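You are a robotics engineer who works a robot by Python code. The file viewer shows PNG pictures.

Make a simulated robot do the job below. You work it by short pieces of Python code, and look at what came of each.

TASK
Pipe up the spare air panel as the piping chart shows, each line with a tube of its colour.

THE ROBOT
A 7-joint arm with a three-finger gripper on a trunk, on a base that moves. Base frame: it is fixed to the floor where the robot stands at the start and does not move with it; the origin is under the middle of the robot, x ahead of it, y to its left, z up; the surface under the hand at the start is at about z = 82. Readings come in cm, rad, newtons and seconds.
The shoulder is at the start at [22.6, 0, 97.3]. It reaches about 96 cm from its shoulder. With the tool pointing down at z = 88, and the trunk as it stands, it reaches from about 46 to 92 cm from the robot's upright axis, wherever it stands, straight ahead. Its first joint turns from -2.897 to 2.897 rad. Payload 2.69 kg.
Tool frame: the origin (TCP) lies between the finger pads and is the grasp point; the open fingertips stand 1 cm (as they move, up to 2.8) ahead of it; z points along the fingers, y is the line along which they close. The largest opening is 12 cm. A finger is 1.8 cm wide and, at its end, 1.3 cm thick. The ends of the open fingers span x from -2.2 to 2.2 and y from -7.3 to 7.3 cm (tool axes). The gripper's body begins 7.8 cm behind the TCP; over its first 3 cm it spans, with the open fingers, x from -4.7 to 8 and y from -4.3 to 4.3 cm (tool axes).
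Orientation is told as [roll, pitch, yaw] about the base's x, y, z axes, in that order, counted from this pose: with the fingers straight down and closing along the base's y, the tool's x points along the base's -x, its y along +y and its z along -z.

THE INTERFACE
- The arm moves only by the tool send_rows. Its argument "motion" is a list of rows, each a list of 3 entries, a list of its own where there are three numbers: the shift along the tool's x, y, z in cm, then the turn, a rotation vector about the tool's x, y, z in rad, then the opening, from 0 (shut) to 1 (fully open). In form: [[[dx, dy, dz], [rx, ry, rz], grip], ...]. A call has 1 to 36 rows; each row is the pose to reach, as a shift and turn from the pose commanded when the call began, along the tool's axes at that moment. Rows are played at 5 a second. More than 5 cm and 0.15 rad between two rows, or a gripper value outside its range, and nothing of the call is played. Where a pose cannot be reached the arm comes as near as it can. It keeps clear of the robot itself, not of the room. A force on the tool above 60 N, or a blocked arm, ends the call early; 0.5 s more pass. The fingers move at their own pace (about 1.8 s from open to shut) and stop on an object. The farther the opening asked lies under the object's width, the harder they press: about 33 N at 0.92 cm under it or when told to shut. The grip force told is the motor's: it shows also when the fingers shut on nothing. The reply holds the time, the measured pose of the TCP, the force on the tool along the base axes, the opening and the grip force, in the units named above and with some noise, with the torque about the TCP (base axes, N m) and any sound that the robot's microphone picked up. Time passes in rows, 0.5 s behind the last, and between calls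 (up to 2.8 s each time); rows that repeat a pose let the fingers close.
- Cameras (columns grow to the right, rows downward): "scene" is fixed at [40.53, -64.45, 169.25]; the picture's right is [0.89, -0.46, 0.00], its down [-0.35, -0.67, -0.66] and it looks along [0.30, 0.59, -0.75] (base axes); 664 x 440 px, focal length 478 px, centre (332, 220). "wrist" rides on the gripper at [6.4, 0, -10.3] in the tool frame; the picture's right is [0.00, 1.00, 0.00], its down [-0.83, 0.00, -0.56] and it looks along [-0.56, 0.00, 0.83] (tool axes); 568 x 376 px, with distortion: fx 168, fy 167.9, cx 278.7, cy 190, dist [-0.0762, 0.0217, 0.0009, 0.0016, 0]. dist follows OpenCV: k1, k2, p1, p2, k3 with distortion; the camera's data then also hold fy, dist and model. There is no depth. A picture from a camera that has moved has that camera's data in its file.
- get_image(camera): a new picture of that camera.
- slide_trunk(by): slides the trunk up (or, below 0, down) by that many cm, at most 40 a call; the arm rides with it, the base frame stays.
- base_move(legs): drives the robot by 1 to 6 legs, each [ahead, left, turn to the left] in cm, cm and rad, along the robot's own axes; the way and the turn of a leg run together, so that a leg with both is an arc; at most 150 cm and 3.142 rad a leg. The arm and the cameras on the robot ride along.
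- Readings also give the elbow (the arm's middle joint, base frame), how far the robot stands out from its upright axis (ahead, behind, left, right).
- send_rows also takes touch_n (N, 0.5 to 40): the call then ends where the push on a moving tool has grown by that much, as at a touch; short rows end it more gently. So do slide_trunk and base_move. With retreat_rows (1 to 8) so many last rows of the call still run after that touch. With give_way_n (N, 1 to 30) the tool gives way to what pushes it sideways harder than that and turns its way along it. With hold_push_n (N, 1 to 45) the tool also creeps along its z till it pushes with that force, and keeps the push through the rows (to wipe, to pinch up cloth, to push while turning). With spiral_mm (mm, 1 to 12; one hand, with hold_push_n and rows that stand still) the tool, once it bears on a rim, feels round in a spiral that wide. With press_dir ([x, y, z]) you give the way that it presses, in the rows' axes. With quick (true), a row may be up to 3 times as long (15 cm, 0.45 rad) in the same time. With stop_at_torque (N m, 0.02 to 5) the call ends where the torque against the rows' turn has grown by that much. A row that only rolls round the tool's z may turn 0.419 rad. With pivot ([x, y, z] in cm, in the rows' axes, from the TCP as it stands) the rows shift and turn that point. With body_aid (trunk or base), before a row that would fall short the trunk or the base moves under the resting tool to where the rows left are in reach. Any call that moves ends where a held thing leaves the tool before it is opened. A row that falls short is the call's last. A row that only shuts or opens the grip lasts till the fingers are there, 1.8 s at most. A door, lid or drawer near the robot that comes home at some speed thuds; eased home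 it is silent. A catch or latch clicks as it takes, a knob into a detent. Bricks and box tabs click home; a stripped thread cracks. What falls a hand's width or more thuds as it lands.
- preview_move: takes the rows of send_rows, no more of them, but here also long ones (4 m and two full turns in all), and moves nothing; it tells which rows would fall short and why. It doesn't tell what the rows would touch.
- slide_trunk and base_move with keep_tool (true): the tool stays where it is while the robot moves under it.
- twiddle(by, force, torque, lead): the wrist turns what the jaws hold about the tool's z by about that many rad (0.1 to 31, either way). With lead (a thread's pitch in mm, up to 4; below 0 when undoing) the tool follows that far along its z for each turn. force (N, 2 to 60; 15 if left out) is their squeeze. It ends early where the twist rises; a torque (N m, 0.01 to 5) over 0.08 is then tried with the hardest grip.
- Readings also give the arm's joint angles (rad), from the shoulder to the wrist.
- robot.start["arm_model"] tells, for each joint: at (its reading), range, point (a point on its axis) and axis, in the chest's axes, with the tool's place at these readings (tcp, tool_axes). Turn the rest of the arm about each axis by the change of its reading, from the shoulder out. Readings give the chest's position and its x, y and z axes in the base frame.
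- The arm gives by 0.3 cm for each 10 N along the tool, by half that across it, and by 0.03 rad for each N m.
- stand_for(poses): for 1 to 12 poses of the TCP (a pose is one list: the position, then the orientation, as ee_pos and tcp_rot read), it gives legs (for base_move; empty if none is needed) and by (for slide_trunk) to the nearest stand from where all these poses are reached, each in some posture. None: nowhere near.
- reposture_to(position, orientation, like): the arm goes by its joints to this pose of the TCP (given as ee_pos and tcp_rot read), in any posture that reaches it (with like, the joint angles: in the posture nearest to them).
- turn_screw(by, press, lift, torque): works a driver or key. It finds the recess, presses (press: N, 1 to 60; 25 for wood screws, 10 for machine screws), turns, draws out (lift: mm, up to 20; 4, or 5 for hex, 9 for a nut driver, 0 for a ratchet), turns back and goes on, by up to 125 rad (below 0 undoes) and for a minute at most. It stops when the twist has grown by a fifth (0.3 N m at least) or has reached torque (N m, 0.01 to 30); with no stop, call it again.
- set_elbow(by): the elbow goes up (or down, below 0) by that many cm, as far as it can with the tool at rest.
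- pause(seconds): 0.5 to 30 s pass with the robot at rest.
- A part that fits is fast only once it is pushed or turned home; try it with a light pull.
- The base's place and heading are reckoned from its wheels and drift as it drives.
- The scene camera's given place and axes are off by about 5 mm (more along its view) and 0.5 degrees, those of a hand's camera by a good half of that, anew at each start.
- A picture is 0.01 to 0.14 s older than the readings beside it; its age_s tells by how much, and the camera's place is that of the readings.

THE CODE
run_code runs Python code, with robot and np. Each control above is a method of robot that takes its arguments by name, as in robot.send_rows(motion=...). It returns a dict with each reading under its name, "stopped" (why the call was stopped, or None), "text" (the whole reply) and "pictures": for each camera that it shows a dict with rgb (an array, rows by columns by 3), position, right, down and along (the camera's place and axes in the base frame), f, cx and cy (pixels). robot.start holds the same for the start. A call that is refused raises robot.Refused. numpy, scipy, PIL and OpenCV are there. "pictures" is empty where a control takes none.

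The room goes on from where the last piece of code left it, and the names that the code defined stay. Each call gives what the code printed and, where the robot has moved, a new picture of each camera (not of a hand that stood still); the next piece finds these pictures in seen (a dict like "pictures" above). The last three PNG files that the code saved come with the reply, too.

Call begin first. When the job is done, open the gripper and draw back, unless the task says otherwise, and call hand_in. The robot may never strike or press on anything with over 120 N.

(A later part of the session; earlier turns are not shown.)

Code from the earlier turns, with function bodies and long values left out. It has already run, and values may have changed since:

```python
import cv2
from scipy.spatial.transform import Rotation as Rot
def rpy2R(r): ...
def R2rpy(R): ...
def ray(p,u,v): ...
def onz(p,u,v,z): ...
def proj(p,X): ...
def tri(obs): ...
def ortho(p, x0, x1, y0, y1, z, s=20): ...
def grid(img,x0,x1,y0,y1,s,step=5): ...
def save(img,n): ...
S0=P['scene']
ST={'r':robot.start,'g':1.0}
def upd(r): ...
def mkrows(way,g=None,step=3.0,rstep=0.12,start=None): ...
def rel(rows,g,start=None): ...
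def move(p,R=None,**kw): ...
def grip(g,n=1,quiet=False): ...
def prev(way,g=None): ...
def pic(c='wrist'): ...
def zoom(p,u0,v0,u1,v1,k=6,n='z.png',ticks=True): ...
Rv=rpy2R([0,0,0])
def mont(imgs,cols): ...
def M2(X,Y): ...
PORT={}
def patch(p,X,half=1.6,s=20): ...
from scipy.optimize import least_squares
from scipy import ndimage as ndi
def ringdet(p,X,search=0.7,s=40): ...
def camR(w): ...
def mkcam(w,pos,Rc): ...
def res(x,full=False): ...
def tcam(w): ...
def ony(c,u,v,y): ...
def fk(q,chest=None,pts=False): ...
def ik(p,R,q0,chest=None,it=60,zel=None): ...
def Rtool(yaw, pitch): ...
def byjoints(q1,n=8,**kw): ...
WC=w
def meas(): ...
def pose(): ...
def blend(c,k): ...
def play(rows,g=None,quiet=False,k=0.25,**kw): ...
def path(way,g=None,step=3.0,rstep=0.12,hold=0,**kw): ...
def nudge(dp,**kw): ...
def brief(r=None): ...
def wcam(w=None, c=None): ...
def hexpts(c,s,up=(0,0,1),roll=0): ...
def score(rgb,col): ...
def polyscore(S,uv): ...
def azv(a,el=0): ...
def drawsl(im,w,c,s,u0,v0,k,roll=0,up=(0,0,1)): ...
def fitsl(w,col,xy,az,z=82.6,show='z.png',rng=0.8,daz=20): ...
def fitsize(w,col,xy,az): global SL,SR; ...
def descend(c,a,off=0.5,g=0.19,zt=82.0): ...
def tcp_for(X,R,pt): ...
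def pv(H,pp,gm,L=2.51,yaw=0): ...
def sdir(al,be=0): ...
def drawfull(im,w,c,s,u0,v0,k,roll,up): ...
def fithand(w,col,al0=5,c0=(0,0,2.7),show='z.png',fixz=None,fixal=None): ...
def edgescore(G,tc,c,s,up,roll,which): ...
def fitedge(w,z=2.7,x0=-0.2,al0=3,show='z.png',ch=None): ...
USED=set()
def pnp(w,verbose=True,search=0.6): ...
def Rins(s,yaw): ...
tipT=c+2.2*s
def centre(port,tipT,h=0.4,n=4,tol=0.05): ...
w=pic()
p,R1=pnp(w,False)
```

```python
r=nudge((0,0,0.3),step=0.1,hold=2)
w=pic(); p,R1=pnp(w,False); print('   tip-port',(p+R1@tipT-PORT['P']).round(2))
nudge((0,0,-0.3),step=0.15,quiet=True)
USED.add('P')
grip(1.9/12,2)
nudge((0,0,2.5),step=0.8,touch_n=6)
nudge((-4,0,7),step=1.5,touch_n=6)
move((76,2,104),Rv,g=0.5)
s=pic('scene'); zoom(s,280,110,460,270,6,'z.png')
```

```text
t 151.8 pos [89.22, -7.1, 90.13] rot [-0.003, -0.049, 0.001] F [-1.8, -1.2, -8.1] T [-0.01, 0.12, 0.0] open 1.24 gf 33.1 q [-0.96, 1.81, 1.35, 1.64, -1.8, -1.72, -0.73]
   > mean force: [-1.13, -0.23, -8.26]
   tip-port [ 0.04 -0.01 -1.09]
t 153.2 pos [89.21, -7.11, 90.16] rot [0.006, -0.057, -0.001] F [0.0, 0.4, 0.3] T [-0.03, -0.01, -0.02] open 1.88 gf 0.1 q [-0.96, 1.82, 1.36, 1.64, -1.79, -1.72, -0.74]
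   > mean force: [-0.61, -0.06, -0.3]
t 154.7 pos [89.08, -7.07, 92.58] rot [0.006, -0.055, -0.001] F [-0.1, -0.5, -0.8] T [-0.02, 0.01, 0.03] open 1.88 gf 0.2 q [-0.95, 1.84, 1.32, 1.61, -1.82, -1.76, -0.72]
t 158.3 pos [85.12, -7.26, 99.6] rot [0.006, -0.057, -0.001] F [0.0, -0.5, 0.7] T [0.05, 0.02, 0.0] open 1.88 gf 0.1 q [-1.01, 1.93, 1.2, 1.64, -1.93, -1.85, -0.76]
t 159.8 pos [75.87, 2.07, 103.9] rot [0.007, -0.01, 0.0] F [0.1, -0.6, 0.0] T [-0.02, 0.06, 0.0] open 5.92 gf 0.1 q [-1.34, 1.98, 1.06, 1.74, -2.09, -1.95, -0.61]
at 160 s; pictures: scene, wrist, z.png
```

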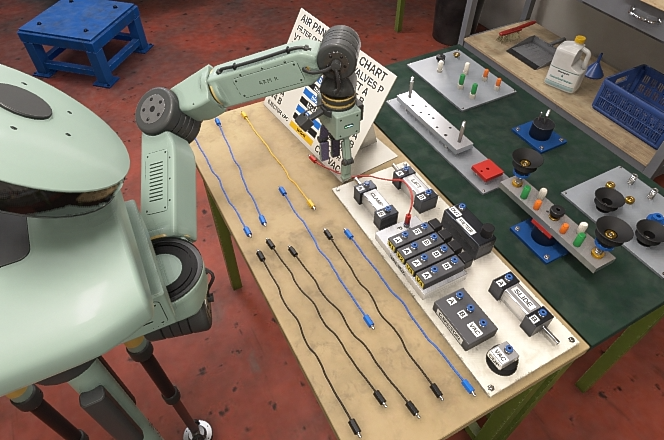

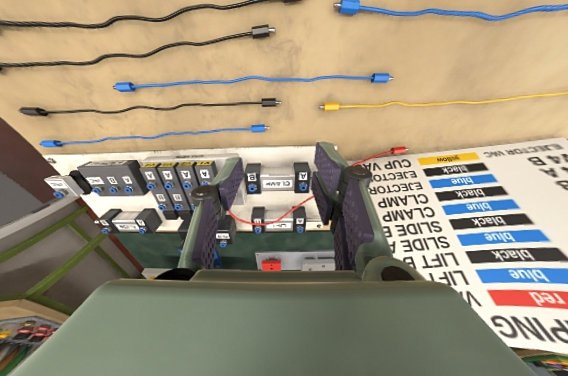

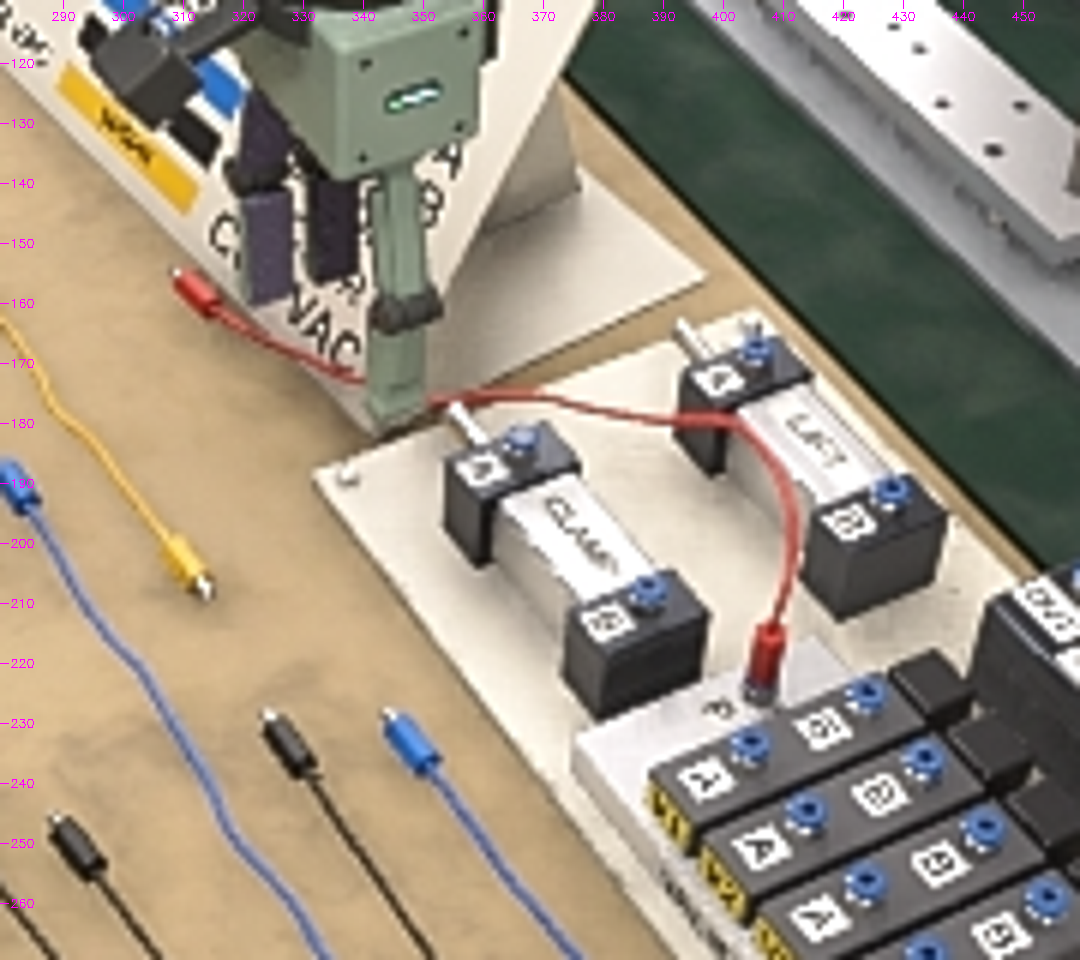

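```python
wa=wcam()
move((76,22,95),Rtool(-30,0),g=0.5)
w=wcam(); S=pic('scene')
print(tri([(wa,400,151),(S,312.3,158.3)]))
print('chart TR',tri([(S0,250+880/6,460/6),(WC,130+(1280-945)/4,0)]) if 0 else '')
save(grid(ortho(w,68,94,5,40,82.6,30),68,94,5,40,30,step=2),'o1.png')
```

```text
t 161.8 pos [75.94, 22.06, 95.03] rot [0.004, -0.004, -0.521] F [-0.3, -0.7, 0.0] T [0.03, 0.0, 0.01] open 5.92 gf 0.0 q [-1.54, 1.86, 1.3, 1.54, -1.86, -1.84, 0.43]
(array([83.24900916, 30.47319882, 77.94607547]), [array([-0.6,  0.8]), array([-0.7,  0.1])])
chart TR
at 162 s; pictures: scene, wrist, o1.png
```

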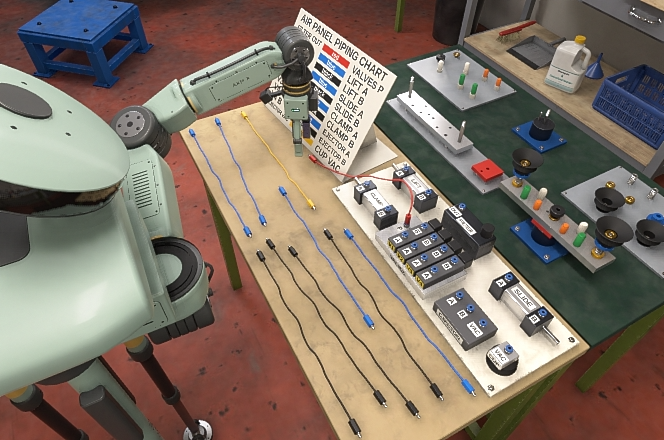

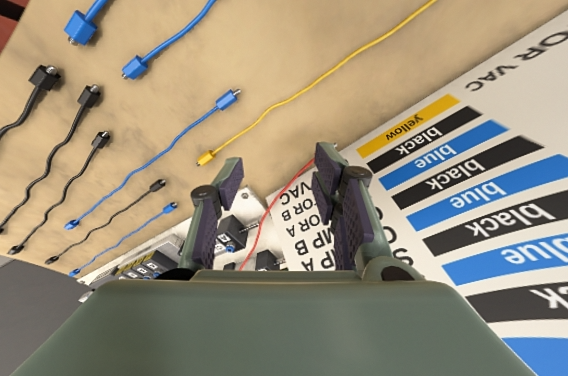

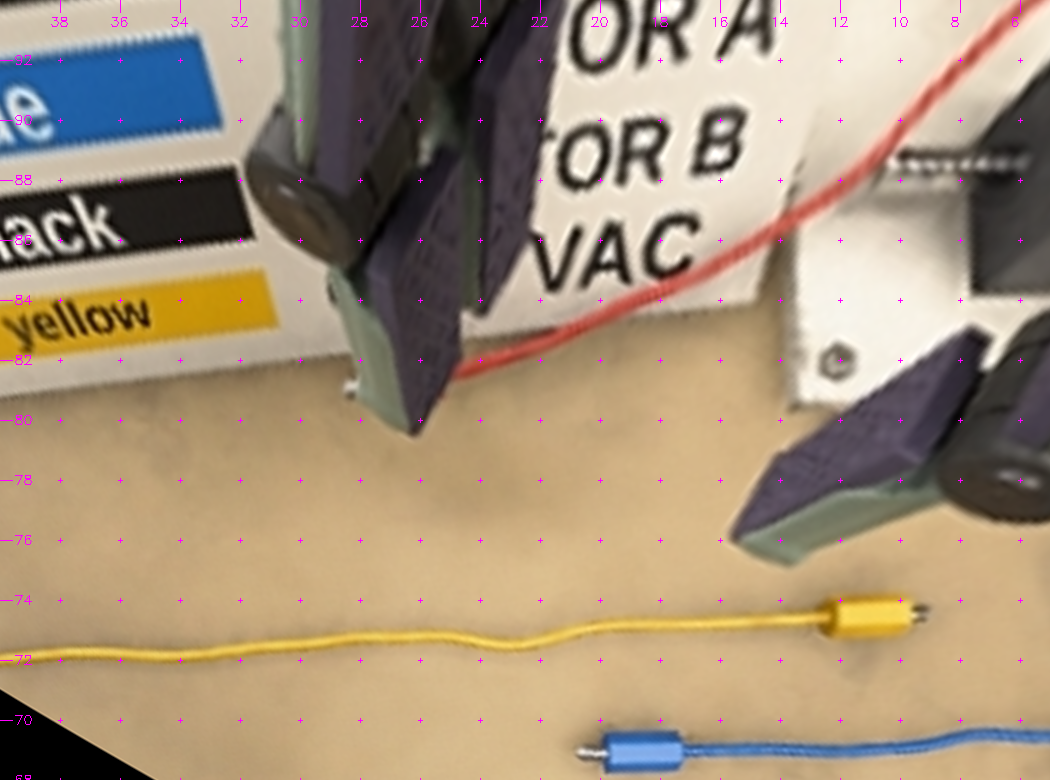

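```python
def onplane(p,u,v,X0,n):
    o,d=ray(p,u,v); return o+d*((X0-o)@n)/(d@n)
TR=onplane(S0,396.7,76.7,np.array([84,14.8,82]),azv(97.5)); print('chart top right',TR)
def colmask(p,col,th=0.2): return score(p['rgb'],col)>th
def trace(pa,pts,pb,col,zr=(82,104)):
    # for pixels in pa, find where their rays meet that colour in pb
    Sb=ndi.gaussian_filter(score(pb['rgb'],col),0.6); out=[]
    for u,v in pts:
        zs=np.arange(*zr,0.1); o,d=ray(pa,u,v); X=o+np.outer((zs-o[2])/d[2],d); uv=proj(pb,X)
        sc=ndi.map_coordinates(Sb,uv[:,::-1].T,order=1,cval=-1)
        lab,n=ndi.label(sc>-0.4); c=[X[lab==i+1].mean(0).round(1).tolist() for i in range(n)]
        print((u,v),c); out.append(c)
    return out
trace(S,[(320,163.5),(330,169),(340,173),(350,176),(360,175.5),(370,175.8),(380,178),(390,179.3),(400,179.5)],w,'red');
trace(S,[(320,163.5),(330,169),(340,173),(350,176),(360,175.5),(370,175.8),(380,178),(390,179.3),(400,179.5)],wa,'red');
```

```text
chart top right [ 99.95161261  16.90006964 107.12352083]
(320, 163.5) [[82.2, 22.7, 82.6]]
(330, 169) [[83.6, 19.6, 82.5]]
(340, 173) [[84.8, 16.1, 83.4]]
(350, 176) [[86.3, 13.4, 84.0]]
(360, 175.5) [[87.9, 11.3, 85.2]]
(370, 175.8) [[89.7, 9.4, 85.9]]
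(380, 178) [[91.3, 7.2, 86.4]]
(390, 179.3) [[92.5, 4.6, 87.5]]
(400, 179.5) []
(320, 163.5) [[81.9, 22.1, 83.2]]
(330, 169) [[83.6, 19.5, 82.6]]
(340, 173) []
(350, 176) []
(360, 175.5) []
(370, 175.8) []
(380, 178) [[91.7, 7.7, 85.7], [83.5, -3.8, 99.0]]
(390, 179.3) [[93.3, 5.7, 86.2], [86.5, -3.4, 97.0]]
(400, 179.5) [[94.1, 2.7, 88.4], [90.8, -1.4, 93.4]]
at 162 s; pictures: none, as the robot has not moved
```

```python
def ringdet_s(p,X,search=1.2,s=20):
    half=2.4; I=patch(p,X,half,s).astype(float); b=I[...,2]-I[...,0]
    n=int(0.8*s); yy,xx=np.mgrid[-n:n+1,-n:n+1]/s; rr=np.hypot(xx,yy)
    T=np.where(rr<0.2,-.3,0)+np.where((rr>0.28)&(rr<0.56),1.,0)
    C=cv2.filter2D(b,-1,T/T.sum()); c0=half*s-.5
    YY,XX=np.mgrid[:C.shape[0],:C.shape[1]]; C2=np.where(np.hypot(YY-c0,XX-c0)<search*s,C,-99)
    i,j=np.unravel_index(C2.argmax(),C.shape)
    return proj(p,X+np.array([-(i-c0)/s,-(j-c0)/s,0]))[0],C2.max()
ob=[(k,ringdet_s(S0,X-[0,0,0.1])[0]) for k,X in PORT.items()]
ob+=[]
Rs0=camR(S0)
def scam(x,p=S0): return mkcam(p,S0['position']+x[:3],Rot.from_rotvec(x[3:]).as_matrix()@Rs0)
o=least_squares(lambda x:np.concatenate([(proj(scam(x),PORT[k]-[0,0,0.1])[0]-uv)/0.3 for k,uv in ob]+[x[:3]/0.7,x[3:]/0.01]),np.zeros(6),loss='soft_l1')
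print(o.x.round(3),np.abs(o.fun[:-6]*0.3).max(),(o.fun[:-6]*0.3).std()); SX=o.x
def spic(): return scam(SX,pic('scene'))
S=scam(SX,S)
trace(S,[(320,163.5),(330,169),(340,173),(350,176),(360,175.5),(370,175.8),(380,178),(390,179.3),(400,179.5)],w,'red');
move((80,8,98),Rv,g=1.0)
w=wcam(); zoom(w,200,60,460,260,5,'z.png')
```

```text
[ 0.407  0.169  0.532  0.    -0.001  0.01 ] 0.29973385477779857 0.1323832354153582
(320, 163.5) [[81.8, 23.3, 83.2]]
(330, 169) [[83.0, 19.8, 83.5]]
(340, 173) [[84.3, 16.4, 84.4]]
(350, 176) [[85.7, 13.6, 85.0]]
(360, 175.5) [[87.5, 11.6, 86.2]]
(370, 175.8) [[89.2, 9.7, 86.9]]
(380, 178) [[90.7, 7.3, 87.5]]
(390, 179.3) []
(400, 179.5) []
t 163.2 pos [80.1, 7.65, 98.24] rot [0.003, 0.003, 0.006] F [0.9, 1.2, -0.3] T [-0.03, -0.01, -0.01] open 11.98 gf 0.1 q [-1.36, 2.01, 1.31, 1.65, -2.04, -1.78, -0.4]
at 163 s; pictures: scene, wrist, z.png
```

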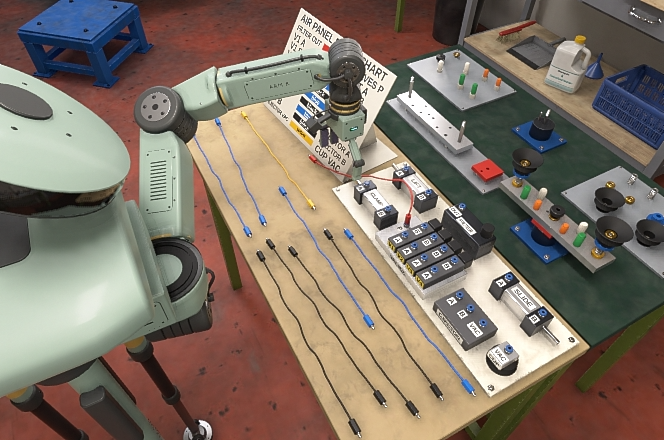

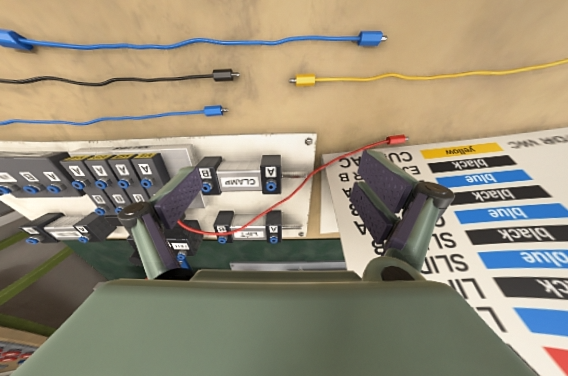

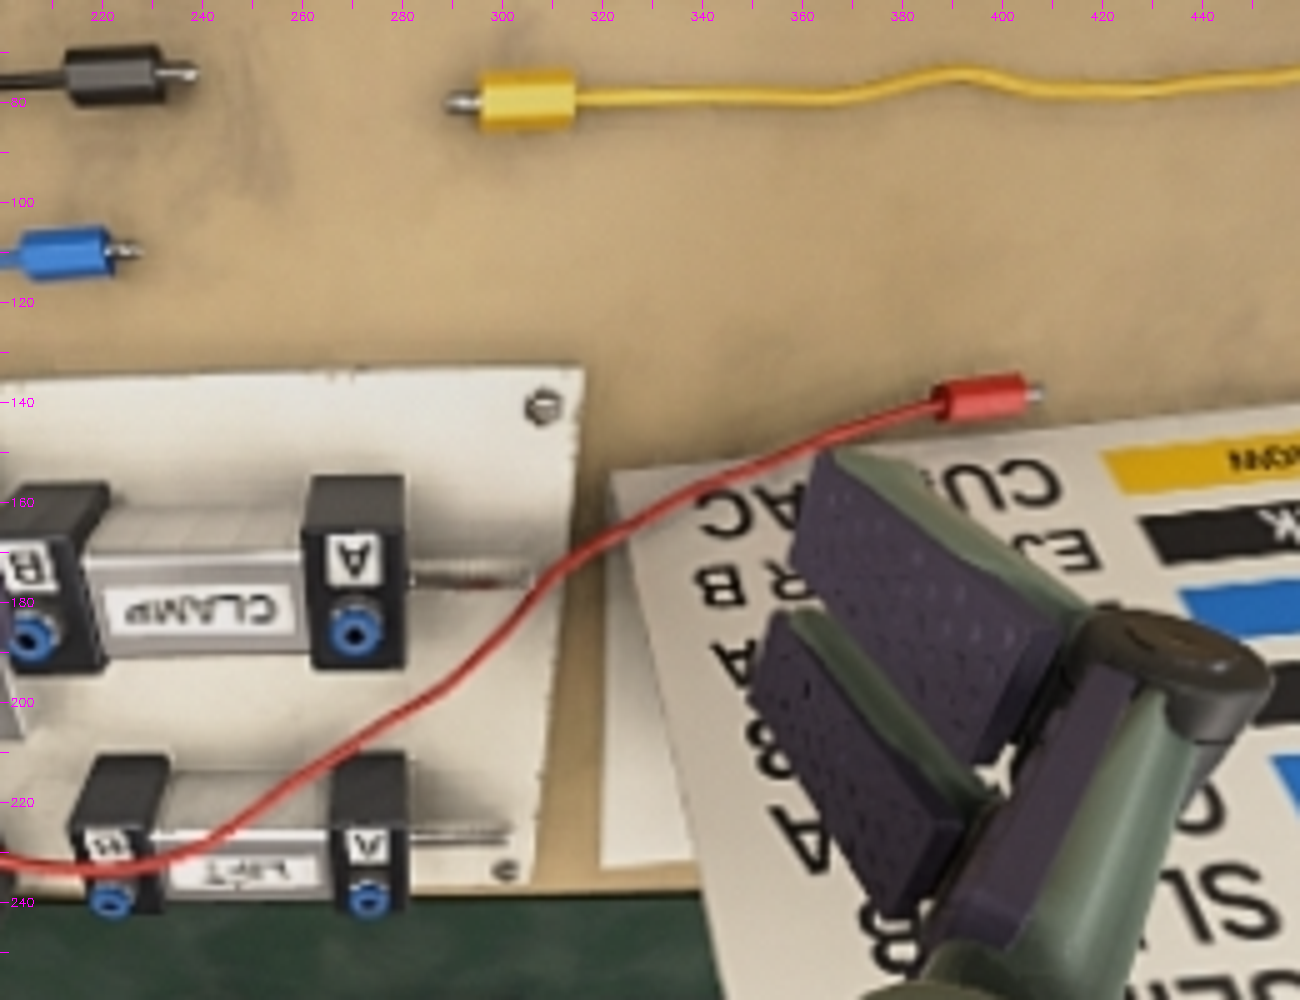

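```python
trace(w,[(380,142.5),(360,149),(340,157),(320,167.5),(305,180),(290,195),(270,209),(250,222),(230,232.5),(210,233)],S,'red');
```

```text
(380, 142.5) [[81.6, 23.8, 83.1]]
(360, 149) [[82.7, 20.8, 83.2]]
(340, 157) [[83.7, 17.4, 84.3]]
(320, 167.5) [[85.2, 14.4, 84.9]]
(305, 180) [[87.0, 12.1, 85.7]]
(290, 195) []
(270, 209) []
(250, 222) [[92.5, 3.4, 89.5]]
(230, 232.5) [[92.1, 0.9, 92.1]]
(210, 233) [[89.9, -0.8, 94.2]]
at 163 s; pictures: none, as the robot has not moved
```

```python
Rg=Rtool(-62,0)
path([((88,4,99),Rtool(-30,0)),((91.6,5.4,96),Rg)],g=0.3,quiet=True)
w=wcam(); zoom(w,200,60,360,260,4,'z.png')
r=move((91.6,5.4,90.2),Rg,step=0.5,touch_n=5)
w=wcam(); zoom(w,200,60,360,260,4,'z2.png')
```

```text
t 168.4 pos [91.4, 5.41, 90.01] rot [-0.002, 0.003, -1.08] F [-0.3, -0.3, 0.0] T [-0.02, 0.04, 0.02] open 3.57 gf 0.1 q [-1.02, 1.81, 1.41, 1.37, -1.78, -1.78, 0.69]
at 168 s; pictures: scene, wrist, z.png, z2.png
```

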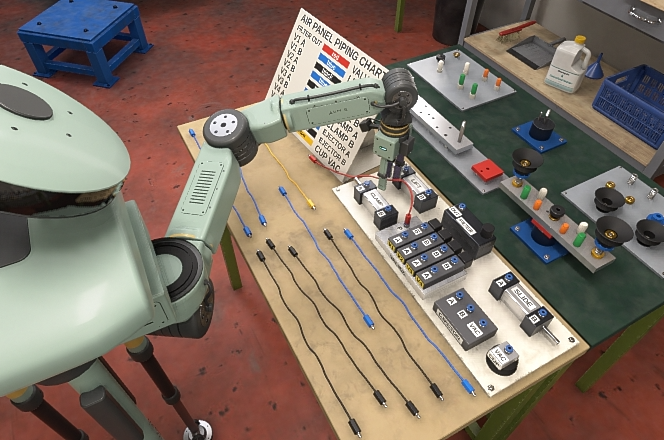

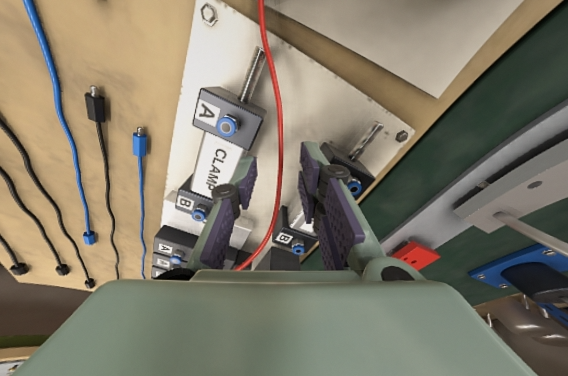

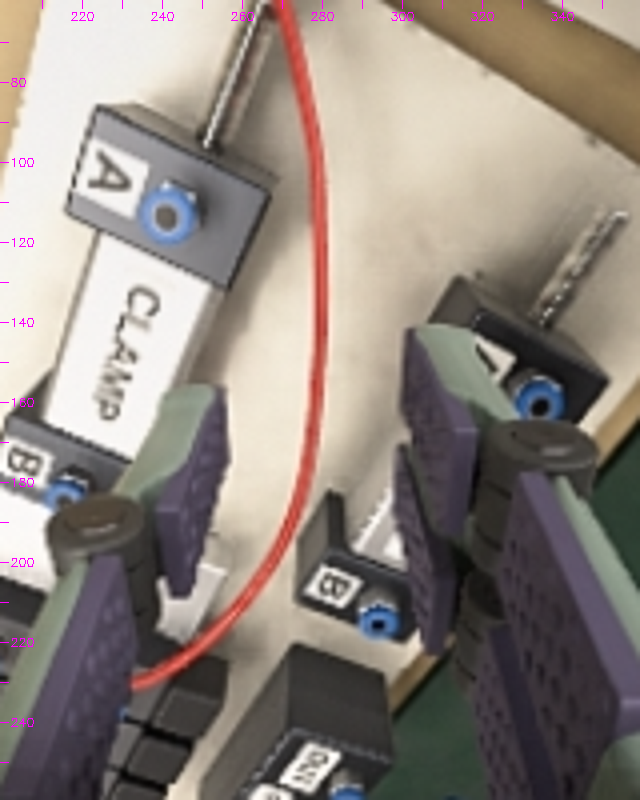

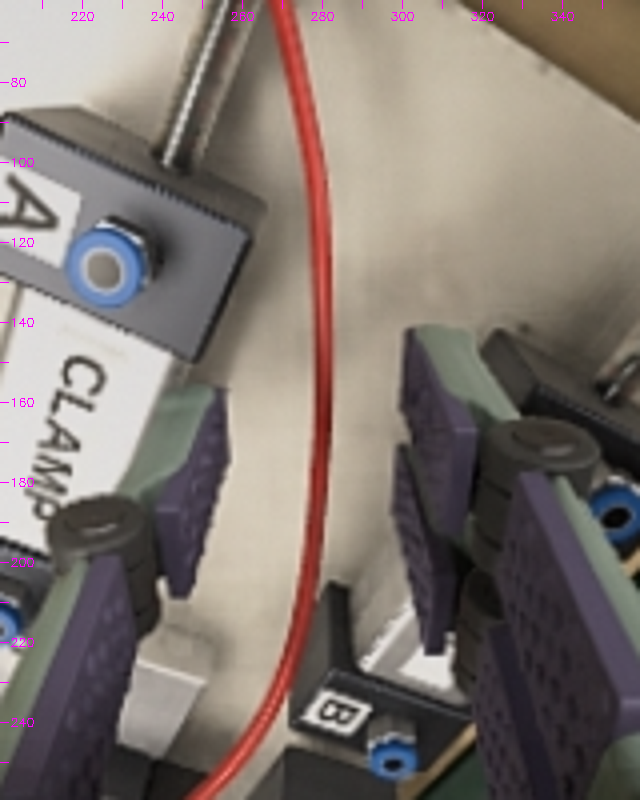

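```python
grip(0.2/12,2)
r=path([((90.5,4,95),Rg),((84,2.5,95),Rtool(-75,0)),((79.5,1.5,93),Rtool(-80,0))],step=1.0,touch_n=6)
s=spic(); zoom(s,260,110,440,270,6,'z.png')
```

```text
t 169.8 pos [91.41, 5.4, 90.01] rot [-0.002, 0.003, -1.082] F [-0.6, -0.1, 0.7] T [-0.02, 0.0, -0.04] open 0.24 gf 33.4 q [-1.02, 1.81, 1.41, 1.37, -1.78, -1.78, 0.69]
   > mean force: [0.02, 0.14, -0.1]
t 177.0 pos [79.6, 1.56, 93.02] rot [0.001, 0.008, -1.398] F [-0.5, -0.2, 0.0] T [-0.01, 0.08, 0.01] open 0.24 gf 33.1 q [-1.27, 1.82, 1.24, 1.84, -1.9, -1.82, 0.75]
at 177 s; pictures: scene, wrist, z.png
```

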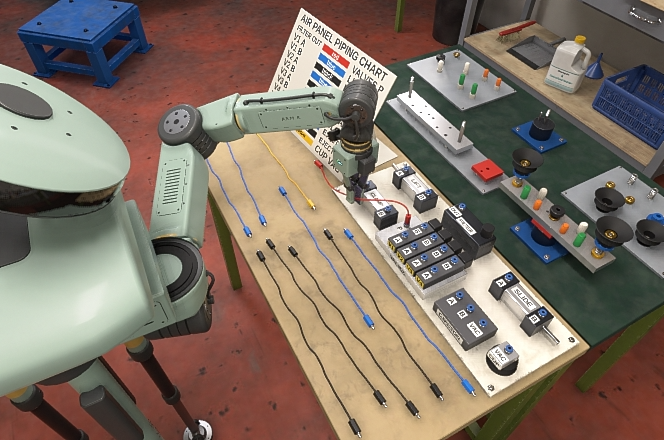

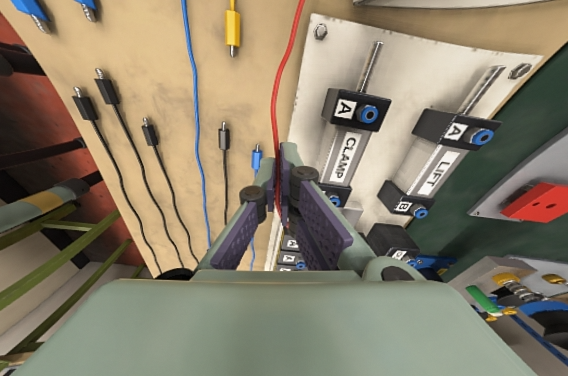

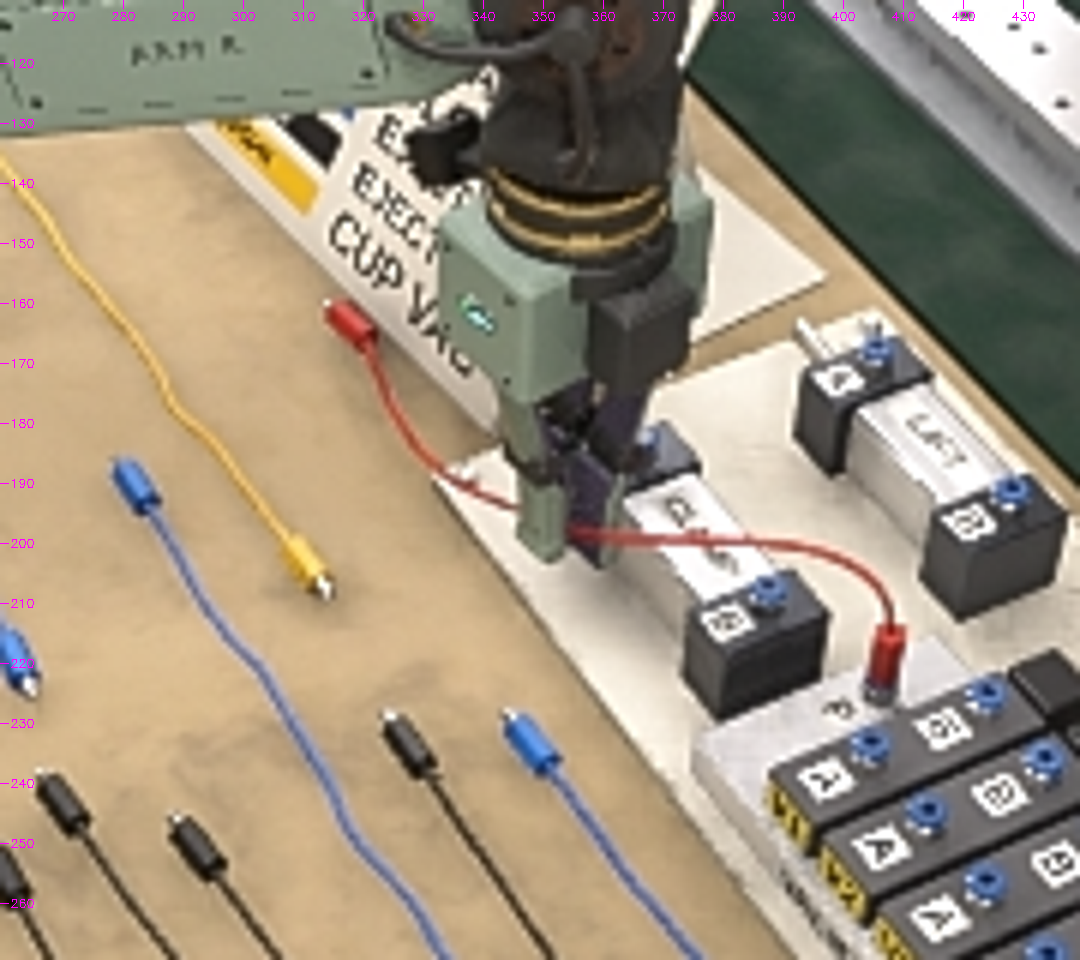

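```python
r=path([((77.5,0,92),Rtool(-80,0)),((76.5,0,88),Rtool(-80,0))],step=1.0,touch_n=6)
grip(0.2,2,quiet=True)
nudge((0,0,7),step=1.5,quiet=True)
move((76,15,93),Rtool(-80,0),g=0.5)
w=wcam(); s=spic(); zoom(s,260,110,440,270,6,'z.png')
save(grid(ortho(w,68,94,0,35,82.6,30),68,94,0,35,30,step=2),'o1.png')
```

```text
t 180.2 pos [76.66, -0.07, 87.99] rot [0.002, 0.0, -1.395] F [1.2, -1.2, 0.2] T [0.02, 0.01, 0.03] open 0.24 gf 32.8 q [-1.34, 1.76, 1.29, 2.02, -1.86, -1.74, 0.66]
t 184.3 pos [76.06, 15.18, 92.86] rot [0.001, -0.003, -1.395] F [0.3, 1.0, -0.4] T [0.07, 0.0, 0.01] open 5.94 gf 0.0 q [-1.53, 1.85, 1.3, 1.74, -1.9, -1.78, 1.11]
at 184 s; pictures: scene, wrist, z.png, o1.png
```

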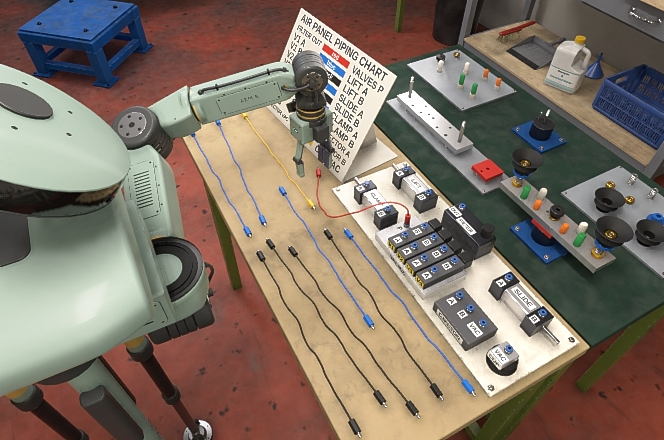

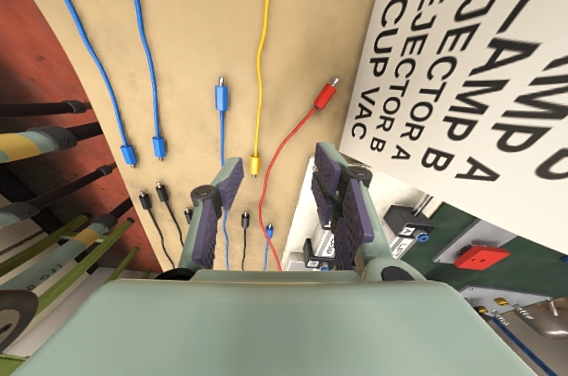

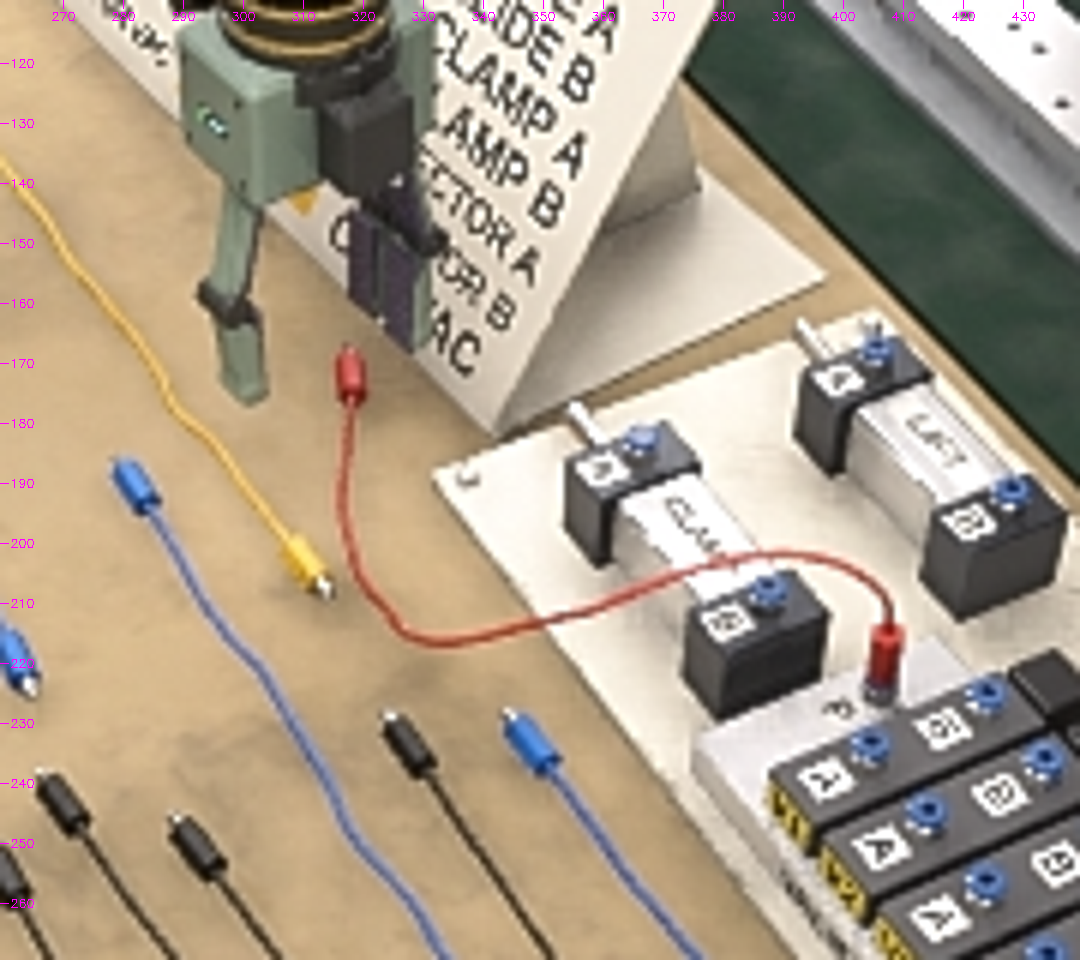

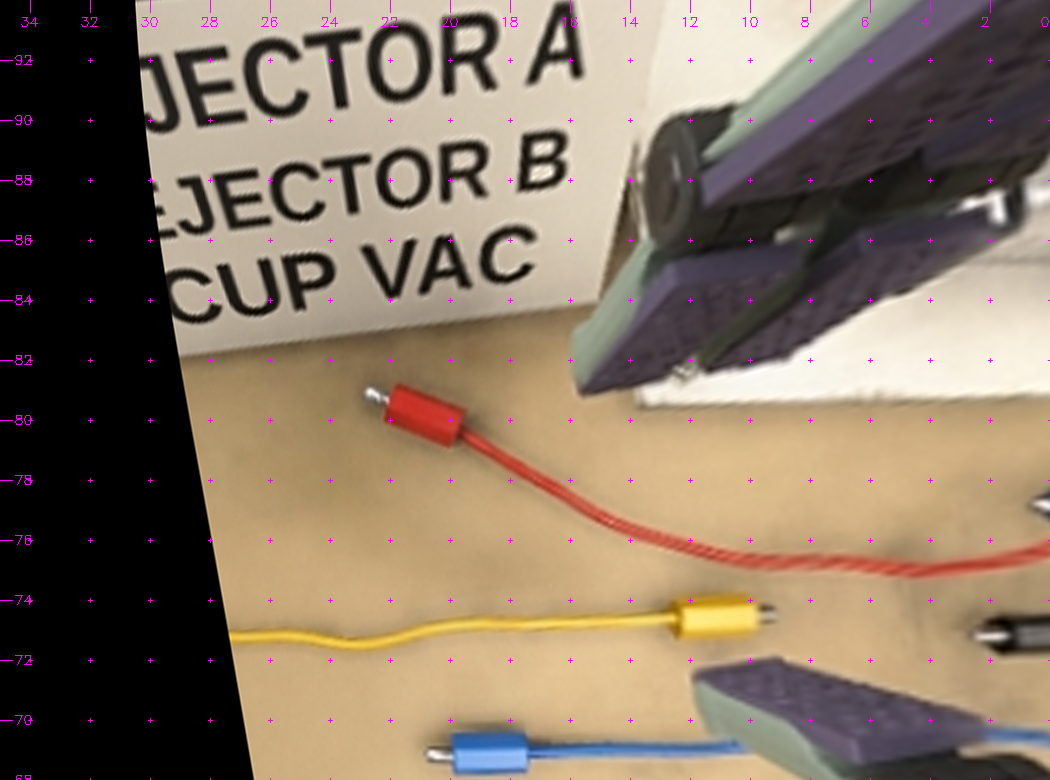

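```python
move((79.6,20.3,88),Rtool(-102,0),g=0.2)
w=wcam(); c,a=fitsl(w,'red',(80.15,20.85),66,show='z.png')
def descend(c,a,off=0.55,g=0.19,zt=82.1,ta=None,lat=0):
    ta=a if ta is None else ta
    p=c-off*azv(ta)+lat*azv(ta+90); R=Rtool(ta+180,0)
    move((p[0],p[1],zt+4.5),R,g=g,quiet=True)
    r=move((p[0],p[1],zt+3.1),R,quiet=True,step=0.5,touch_n=4)
    if r['stopped']: return r
    r=move((p[0],p[1],zt+2.2),R,step=0.1,touch_n=3,quiet=2)
    print('touch z',r['ee_pos'],r['stopped'] is not None,r['ft_force'])
    return r
descend(c,a,ta=a+11,g=0.195)
w=wcam(); c,a=fitsl(w,'red',c[:2],a,show='z2.png'); p,R=blend(ST['c'],0.4); print('in tool',R.T@(c-p))
```

```text
t 185.6 pos [79.62, 20.23, 88.11] rot [-0.003, 0.001, -1.783] F [0.2, 0.3, 0.4] T [0.03, -0.04, 0.03] open 2.36 gf 0.0 q [-1.45, 1.76, 1.38, 1.57, -1.76, -1.77, 1.63]
sleeve [80.11 20.79 82.6 ] az 68.3 fill 0.67
touch z [80.02, 20.21, 84.88] True [-0.3, -0.7, -0.3]
sleeve [80.14 20.74 82.6 ] az 67.9 fill 0.67
in tool [0.53691991 0.0068652  2.28058377]
at 189 s; pictures: scene, wrist, z.png, z2.png
```

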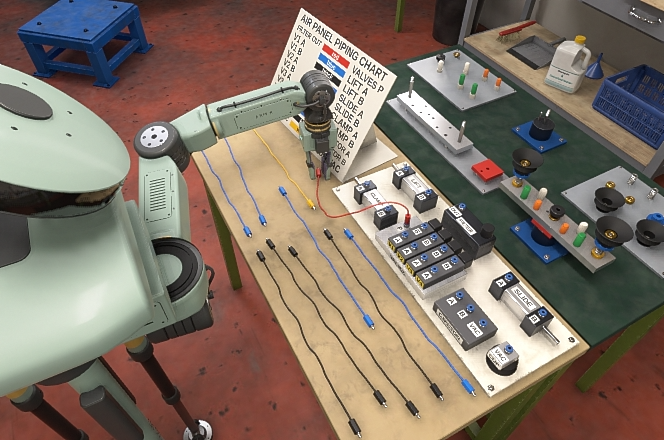

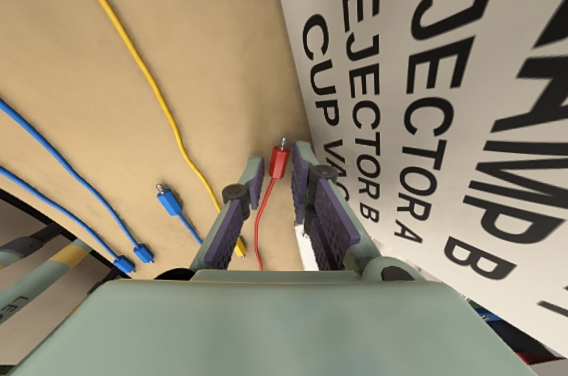

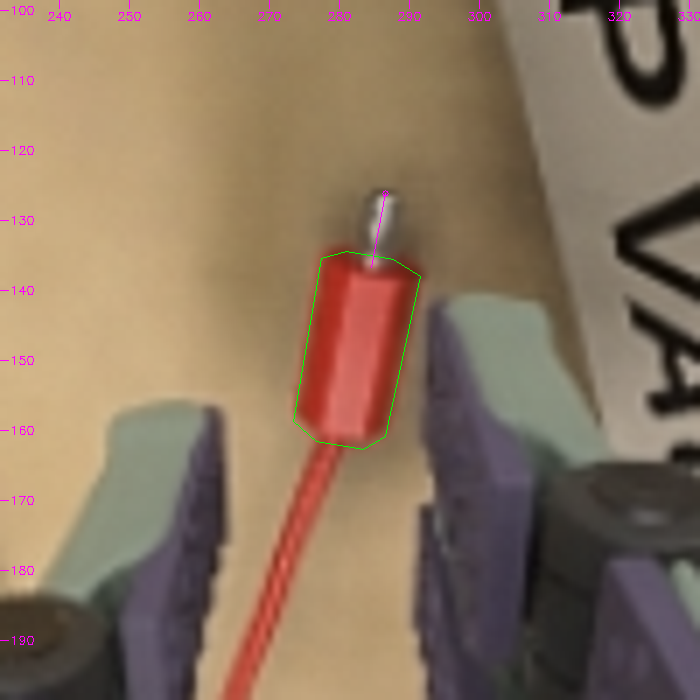

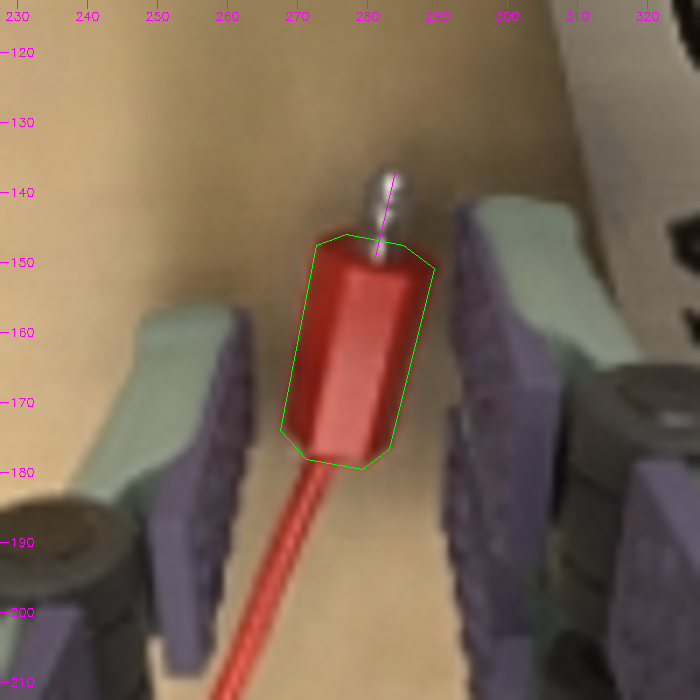

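```python
def fitflat(w,col,z=2.25,show='z.png'):
    tc=tcam(w); S=score(w['rgb'],col); s=np.array([1.,0,0]); up=np.array([0,0,-1.])
    xs=np.arange(-0.3,1.3,0.02); sc=[polyscore(S,proj(tc,hexpts(np.array([x,-0.03,z]),s,up,0))) for x in xs]
    sc=np.array(sc); m=sc>sc.max()-3; x=xs[m].mean(); print('in hand x',round(x,2),'score',round(sc.max()))
    if show:
        a=zoom(w,256,128,300,192,10,None); b=a.copy(); drawfull(b,tc,np.array([x,-0.03,z]),s,256,128,10,0,up); save(np.hstack([a,b]),show)
    return x
grip(0.7/12,2)
nudge((-0.5,0,2),step=0.7,quiet=True)
w=wcam(); xh=fitflat(w,'red')
path([((76,14,96),Rtool(-100,0)),((76,6,106),Rtool(-50,5)),((82,2,106),Rtool(0,25)),((89,2,99),Rtool(0,45))],step=2.5,touch_n=8)
s=spic(); zoom(s,280,90,460,250,6,'z2.png')
```

```text
t 190.2 pos [80.02, 20.21, 84.88] rot [0.004, 0.001, -1.759] F [-0.1, 0.7, -0.2] T [0.02, 0.03, 0.01] open 1.42 gf 19.4 q [-1.46, 1.72, 1.42, 1.59, -1.72, -1.72, 1.6]
   > mean force: [-0.06, -0.07, 0.2]
in hand x 0.55 score 282
t 208.2 pos [88.94, 2.09, 98.93] rot [-0.003, -0.781, 0.002] F [0.7, -0.2, -0.3] T [-0.02, 0.0, 0.0] open 1.42 gf 19.3 q [-1.44, 1.76, 1.15, 2.07, -1.44, -1.24, -0.73]
at 208 s; pictures: scene, wrist, z.png, z2.png
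```

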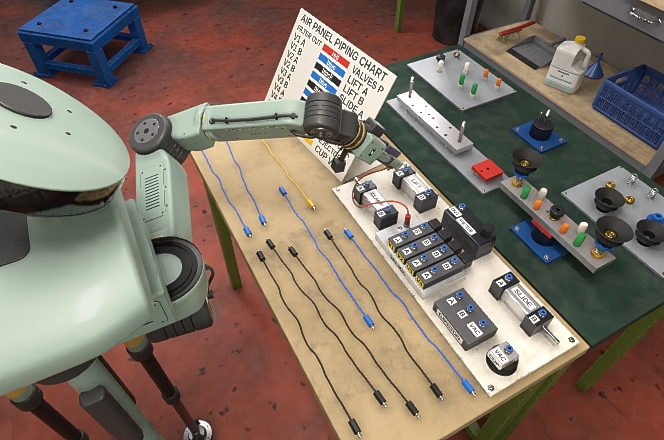

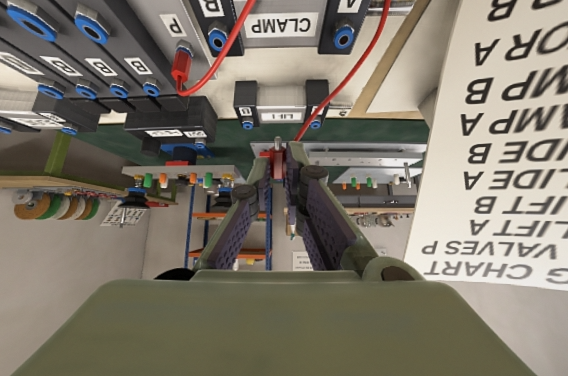

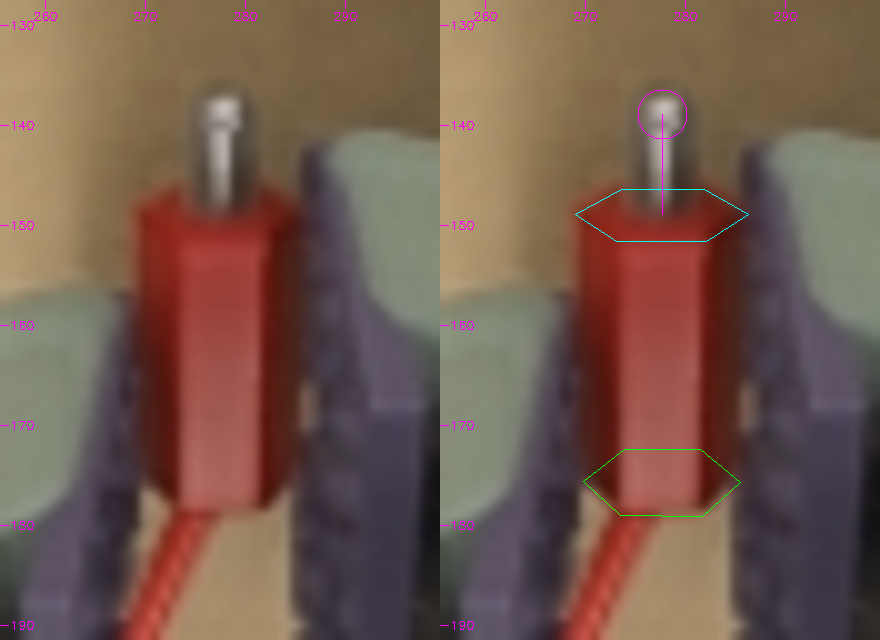

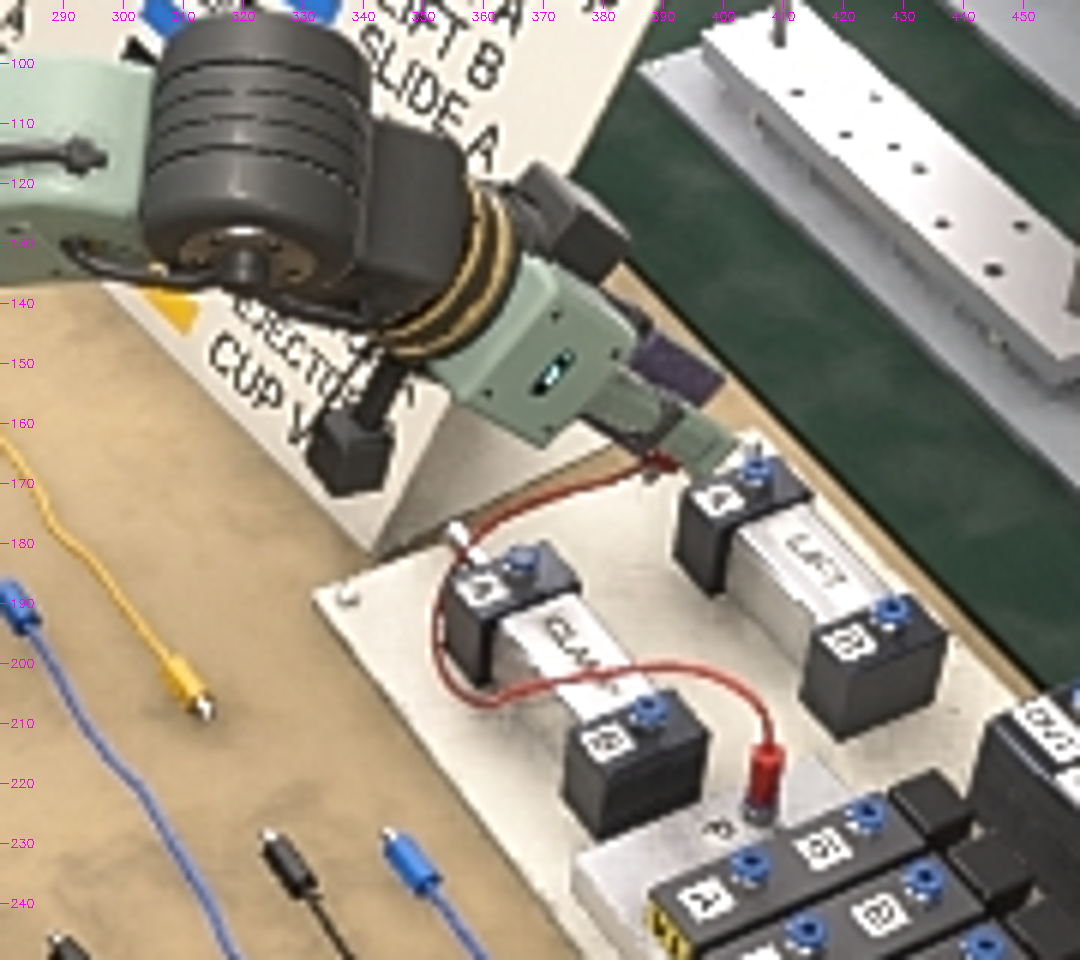

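```python
STA=dict(H=np.array([88.95,2.05,86.8]),yaw=0)
def pvp(H,pp,gm,L,cor,yaw):
    R=Rtool(yaw,90-pp); g=np.radians(gm)
    return tcp_for(H+L*(np.sin(g)*azv(yaw)+np.array([0,0,np.cos(g)])),R,cor),R
def pivot(xh,sta=None,gend=0.0,show='z.png'):
    sta=sta or STA; yaw=sta['yaw']; f=azv(yaw); Z=np.array([0,0,1.]); H=sta['H']
    cx=(0.9+(xh-1.2))/2-0.12; cor=np.array([cx,0,2.25]); L=xh+2.0-cx
    P_=lambda dx,d,pp,gm,dl=0: pvp(H+dx*f-d*Z,pp,gm,L-dl,cor,yaw)
    r=path([P_(0.7,-2.0,45,45)],step=1.5,touch_n=6,quiet=True)
    if r['stopped']: return False
    r=path([P_(0.7,0.42,45,45)],step=0.3,touch_n=4,quiet=True)
    if r['stopped']: return False
    ims=[]
    seq=[[P_(0,0.42,45,45),P_(-0.25,0.42,52,44),P_(-0.25,0.42,60,44,.03),P_(-0.25,0.42,68,44,.06)],
         [P_(-0.25,0.42,76,44,.08),P_(-0.25,0.45,83,44,.1),P_(-0.25,0.5,90,43,.12)],
         [P_(-0.27,0.55,90,g,.12) for g in (35,27,20)],
         [P_(-0.27,0.55,90,g,.12) for g in np.linspace(20,gend,4)[1:]]]
    for way in seq:
        r=path(way,step=0.15,rstep=0.04,hold=2,k=0,touch_n=20,quiet=True)
        print('  pv',r['ee_pos'],r['text'].split('mean force:')[-1].split('\n')[0] if 'mean force' in r['text'] else r['ft_force'],r['opening'],r['grasp_force'])
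        ims.append(zoom(pic(),252,130,304,205,6,None))
        if r['stopped']: break
    save(np.hstack(ims),show)
    if r['stopped']: return False
    nudge(0.8*f,step=0.3,quiet=True); nudge(1.6*Z,step=0.8,quiet=True)
    return True
ok=pivot(xh)
w=wcam(); c,s=fitedge(w,z=2.6,x0=0,show='z2.png')
```

```text
pv [89.96, 2.16, 90.29]  [5.5, -0.47, 1.08] 1.34 18.3
  pv [90.51, 2.16, 90.27]  [6.93, -0.03, -0.72] 1.23 15.0
  pv [89.72, 2.14, 90.89]  [4.87, -0.47, 1.07] 1.23 14.3
  pv [88.86, 2.14, 90.96]  [6.85, 0.32, 0.22] 1.12 11.2
hand c [-0.04  0.01  2.6 ] al -1.1 tip [-0.09  0.01  4.8 ] score 440.5
at 226 s; pictures: scene, wrist, z.png, z2.png
```

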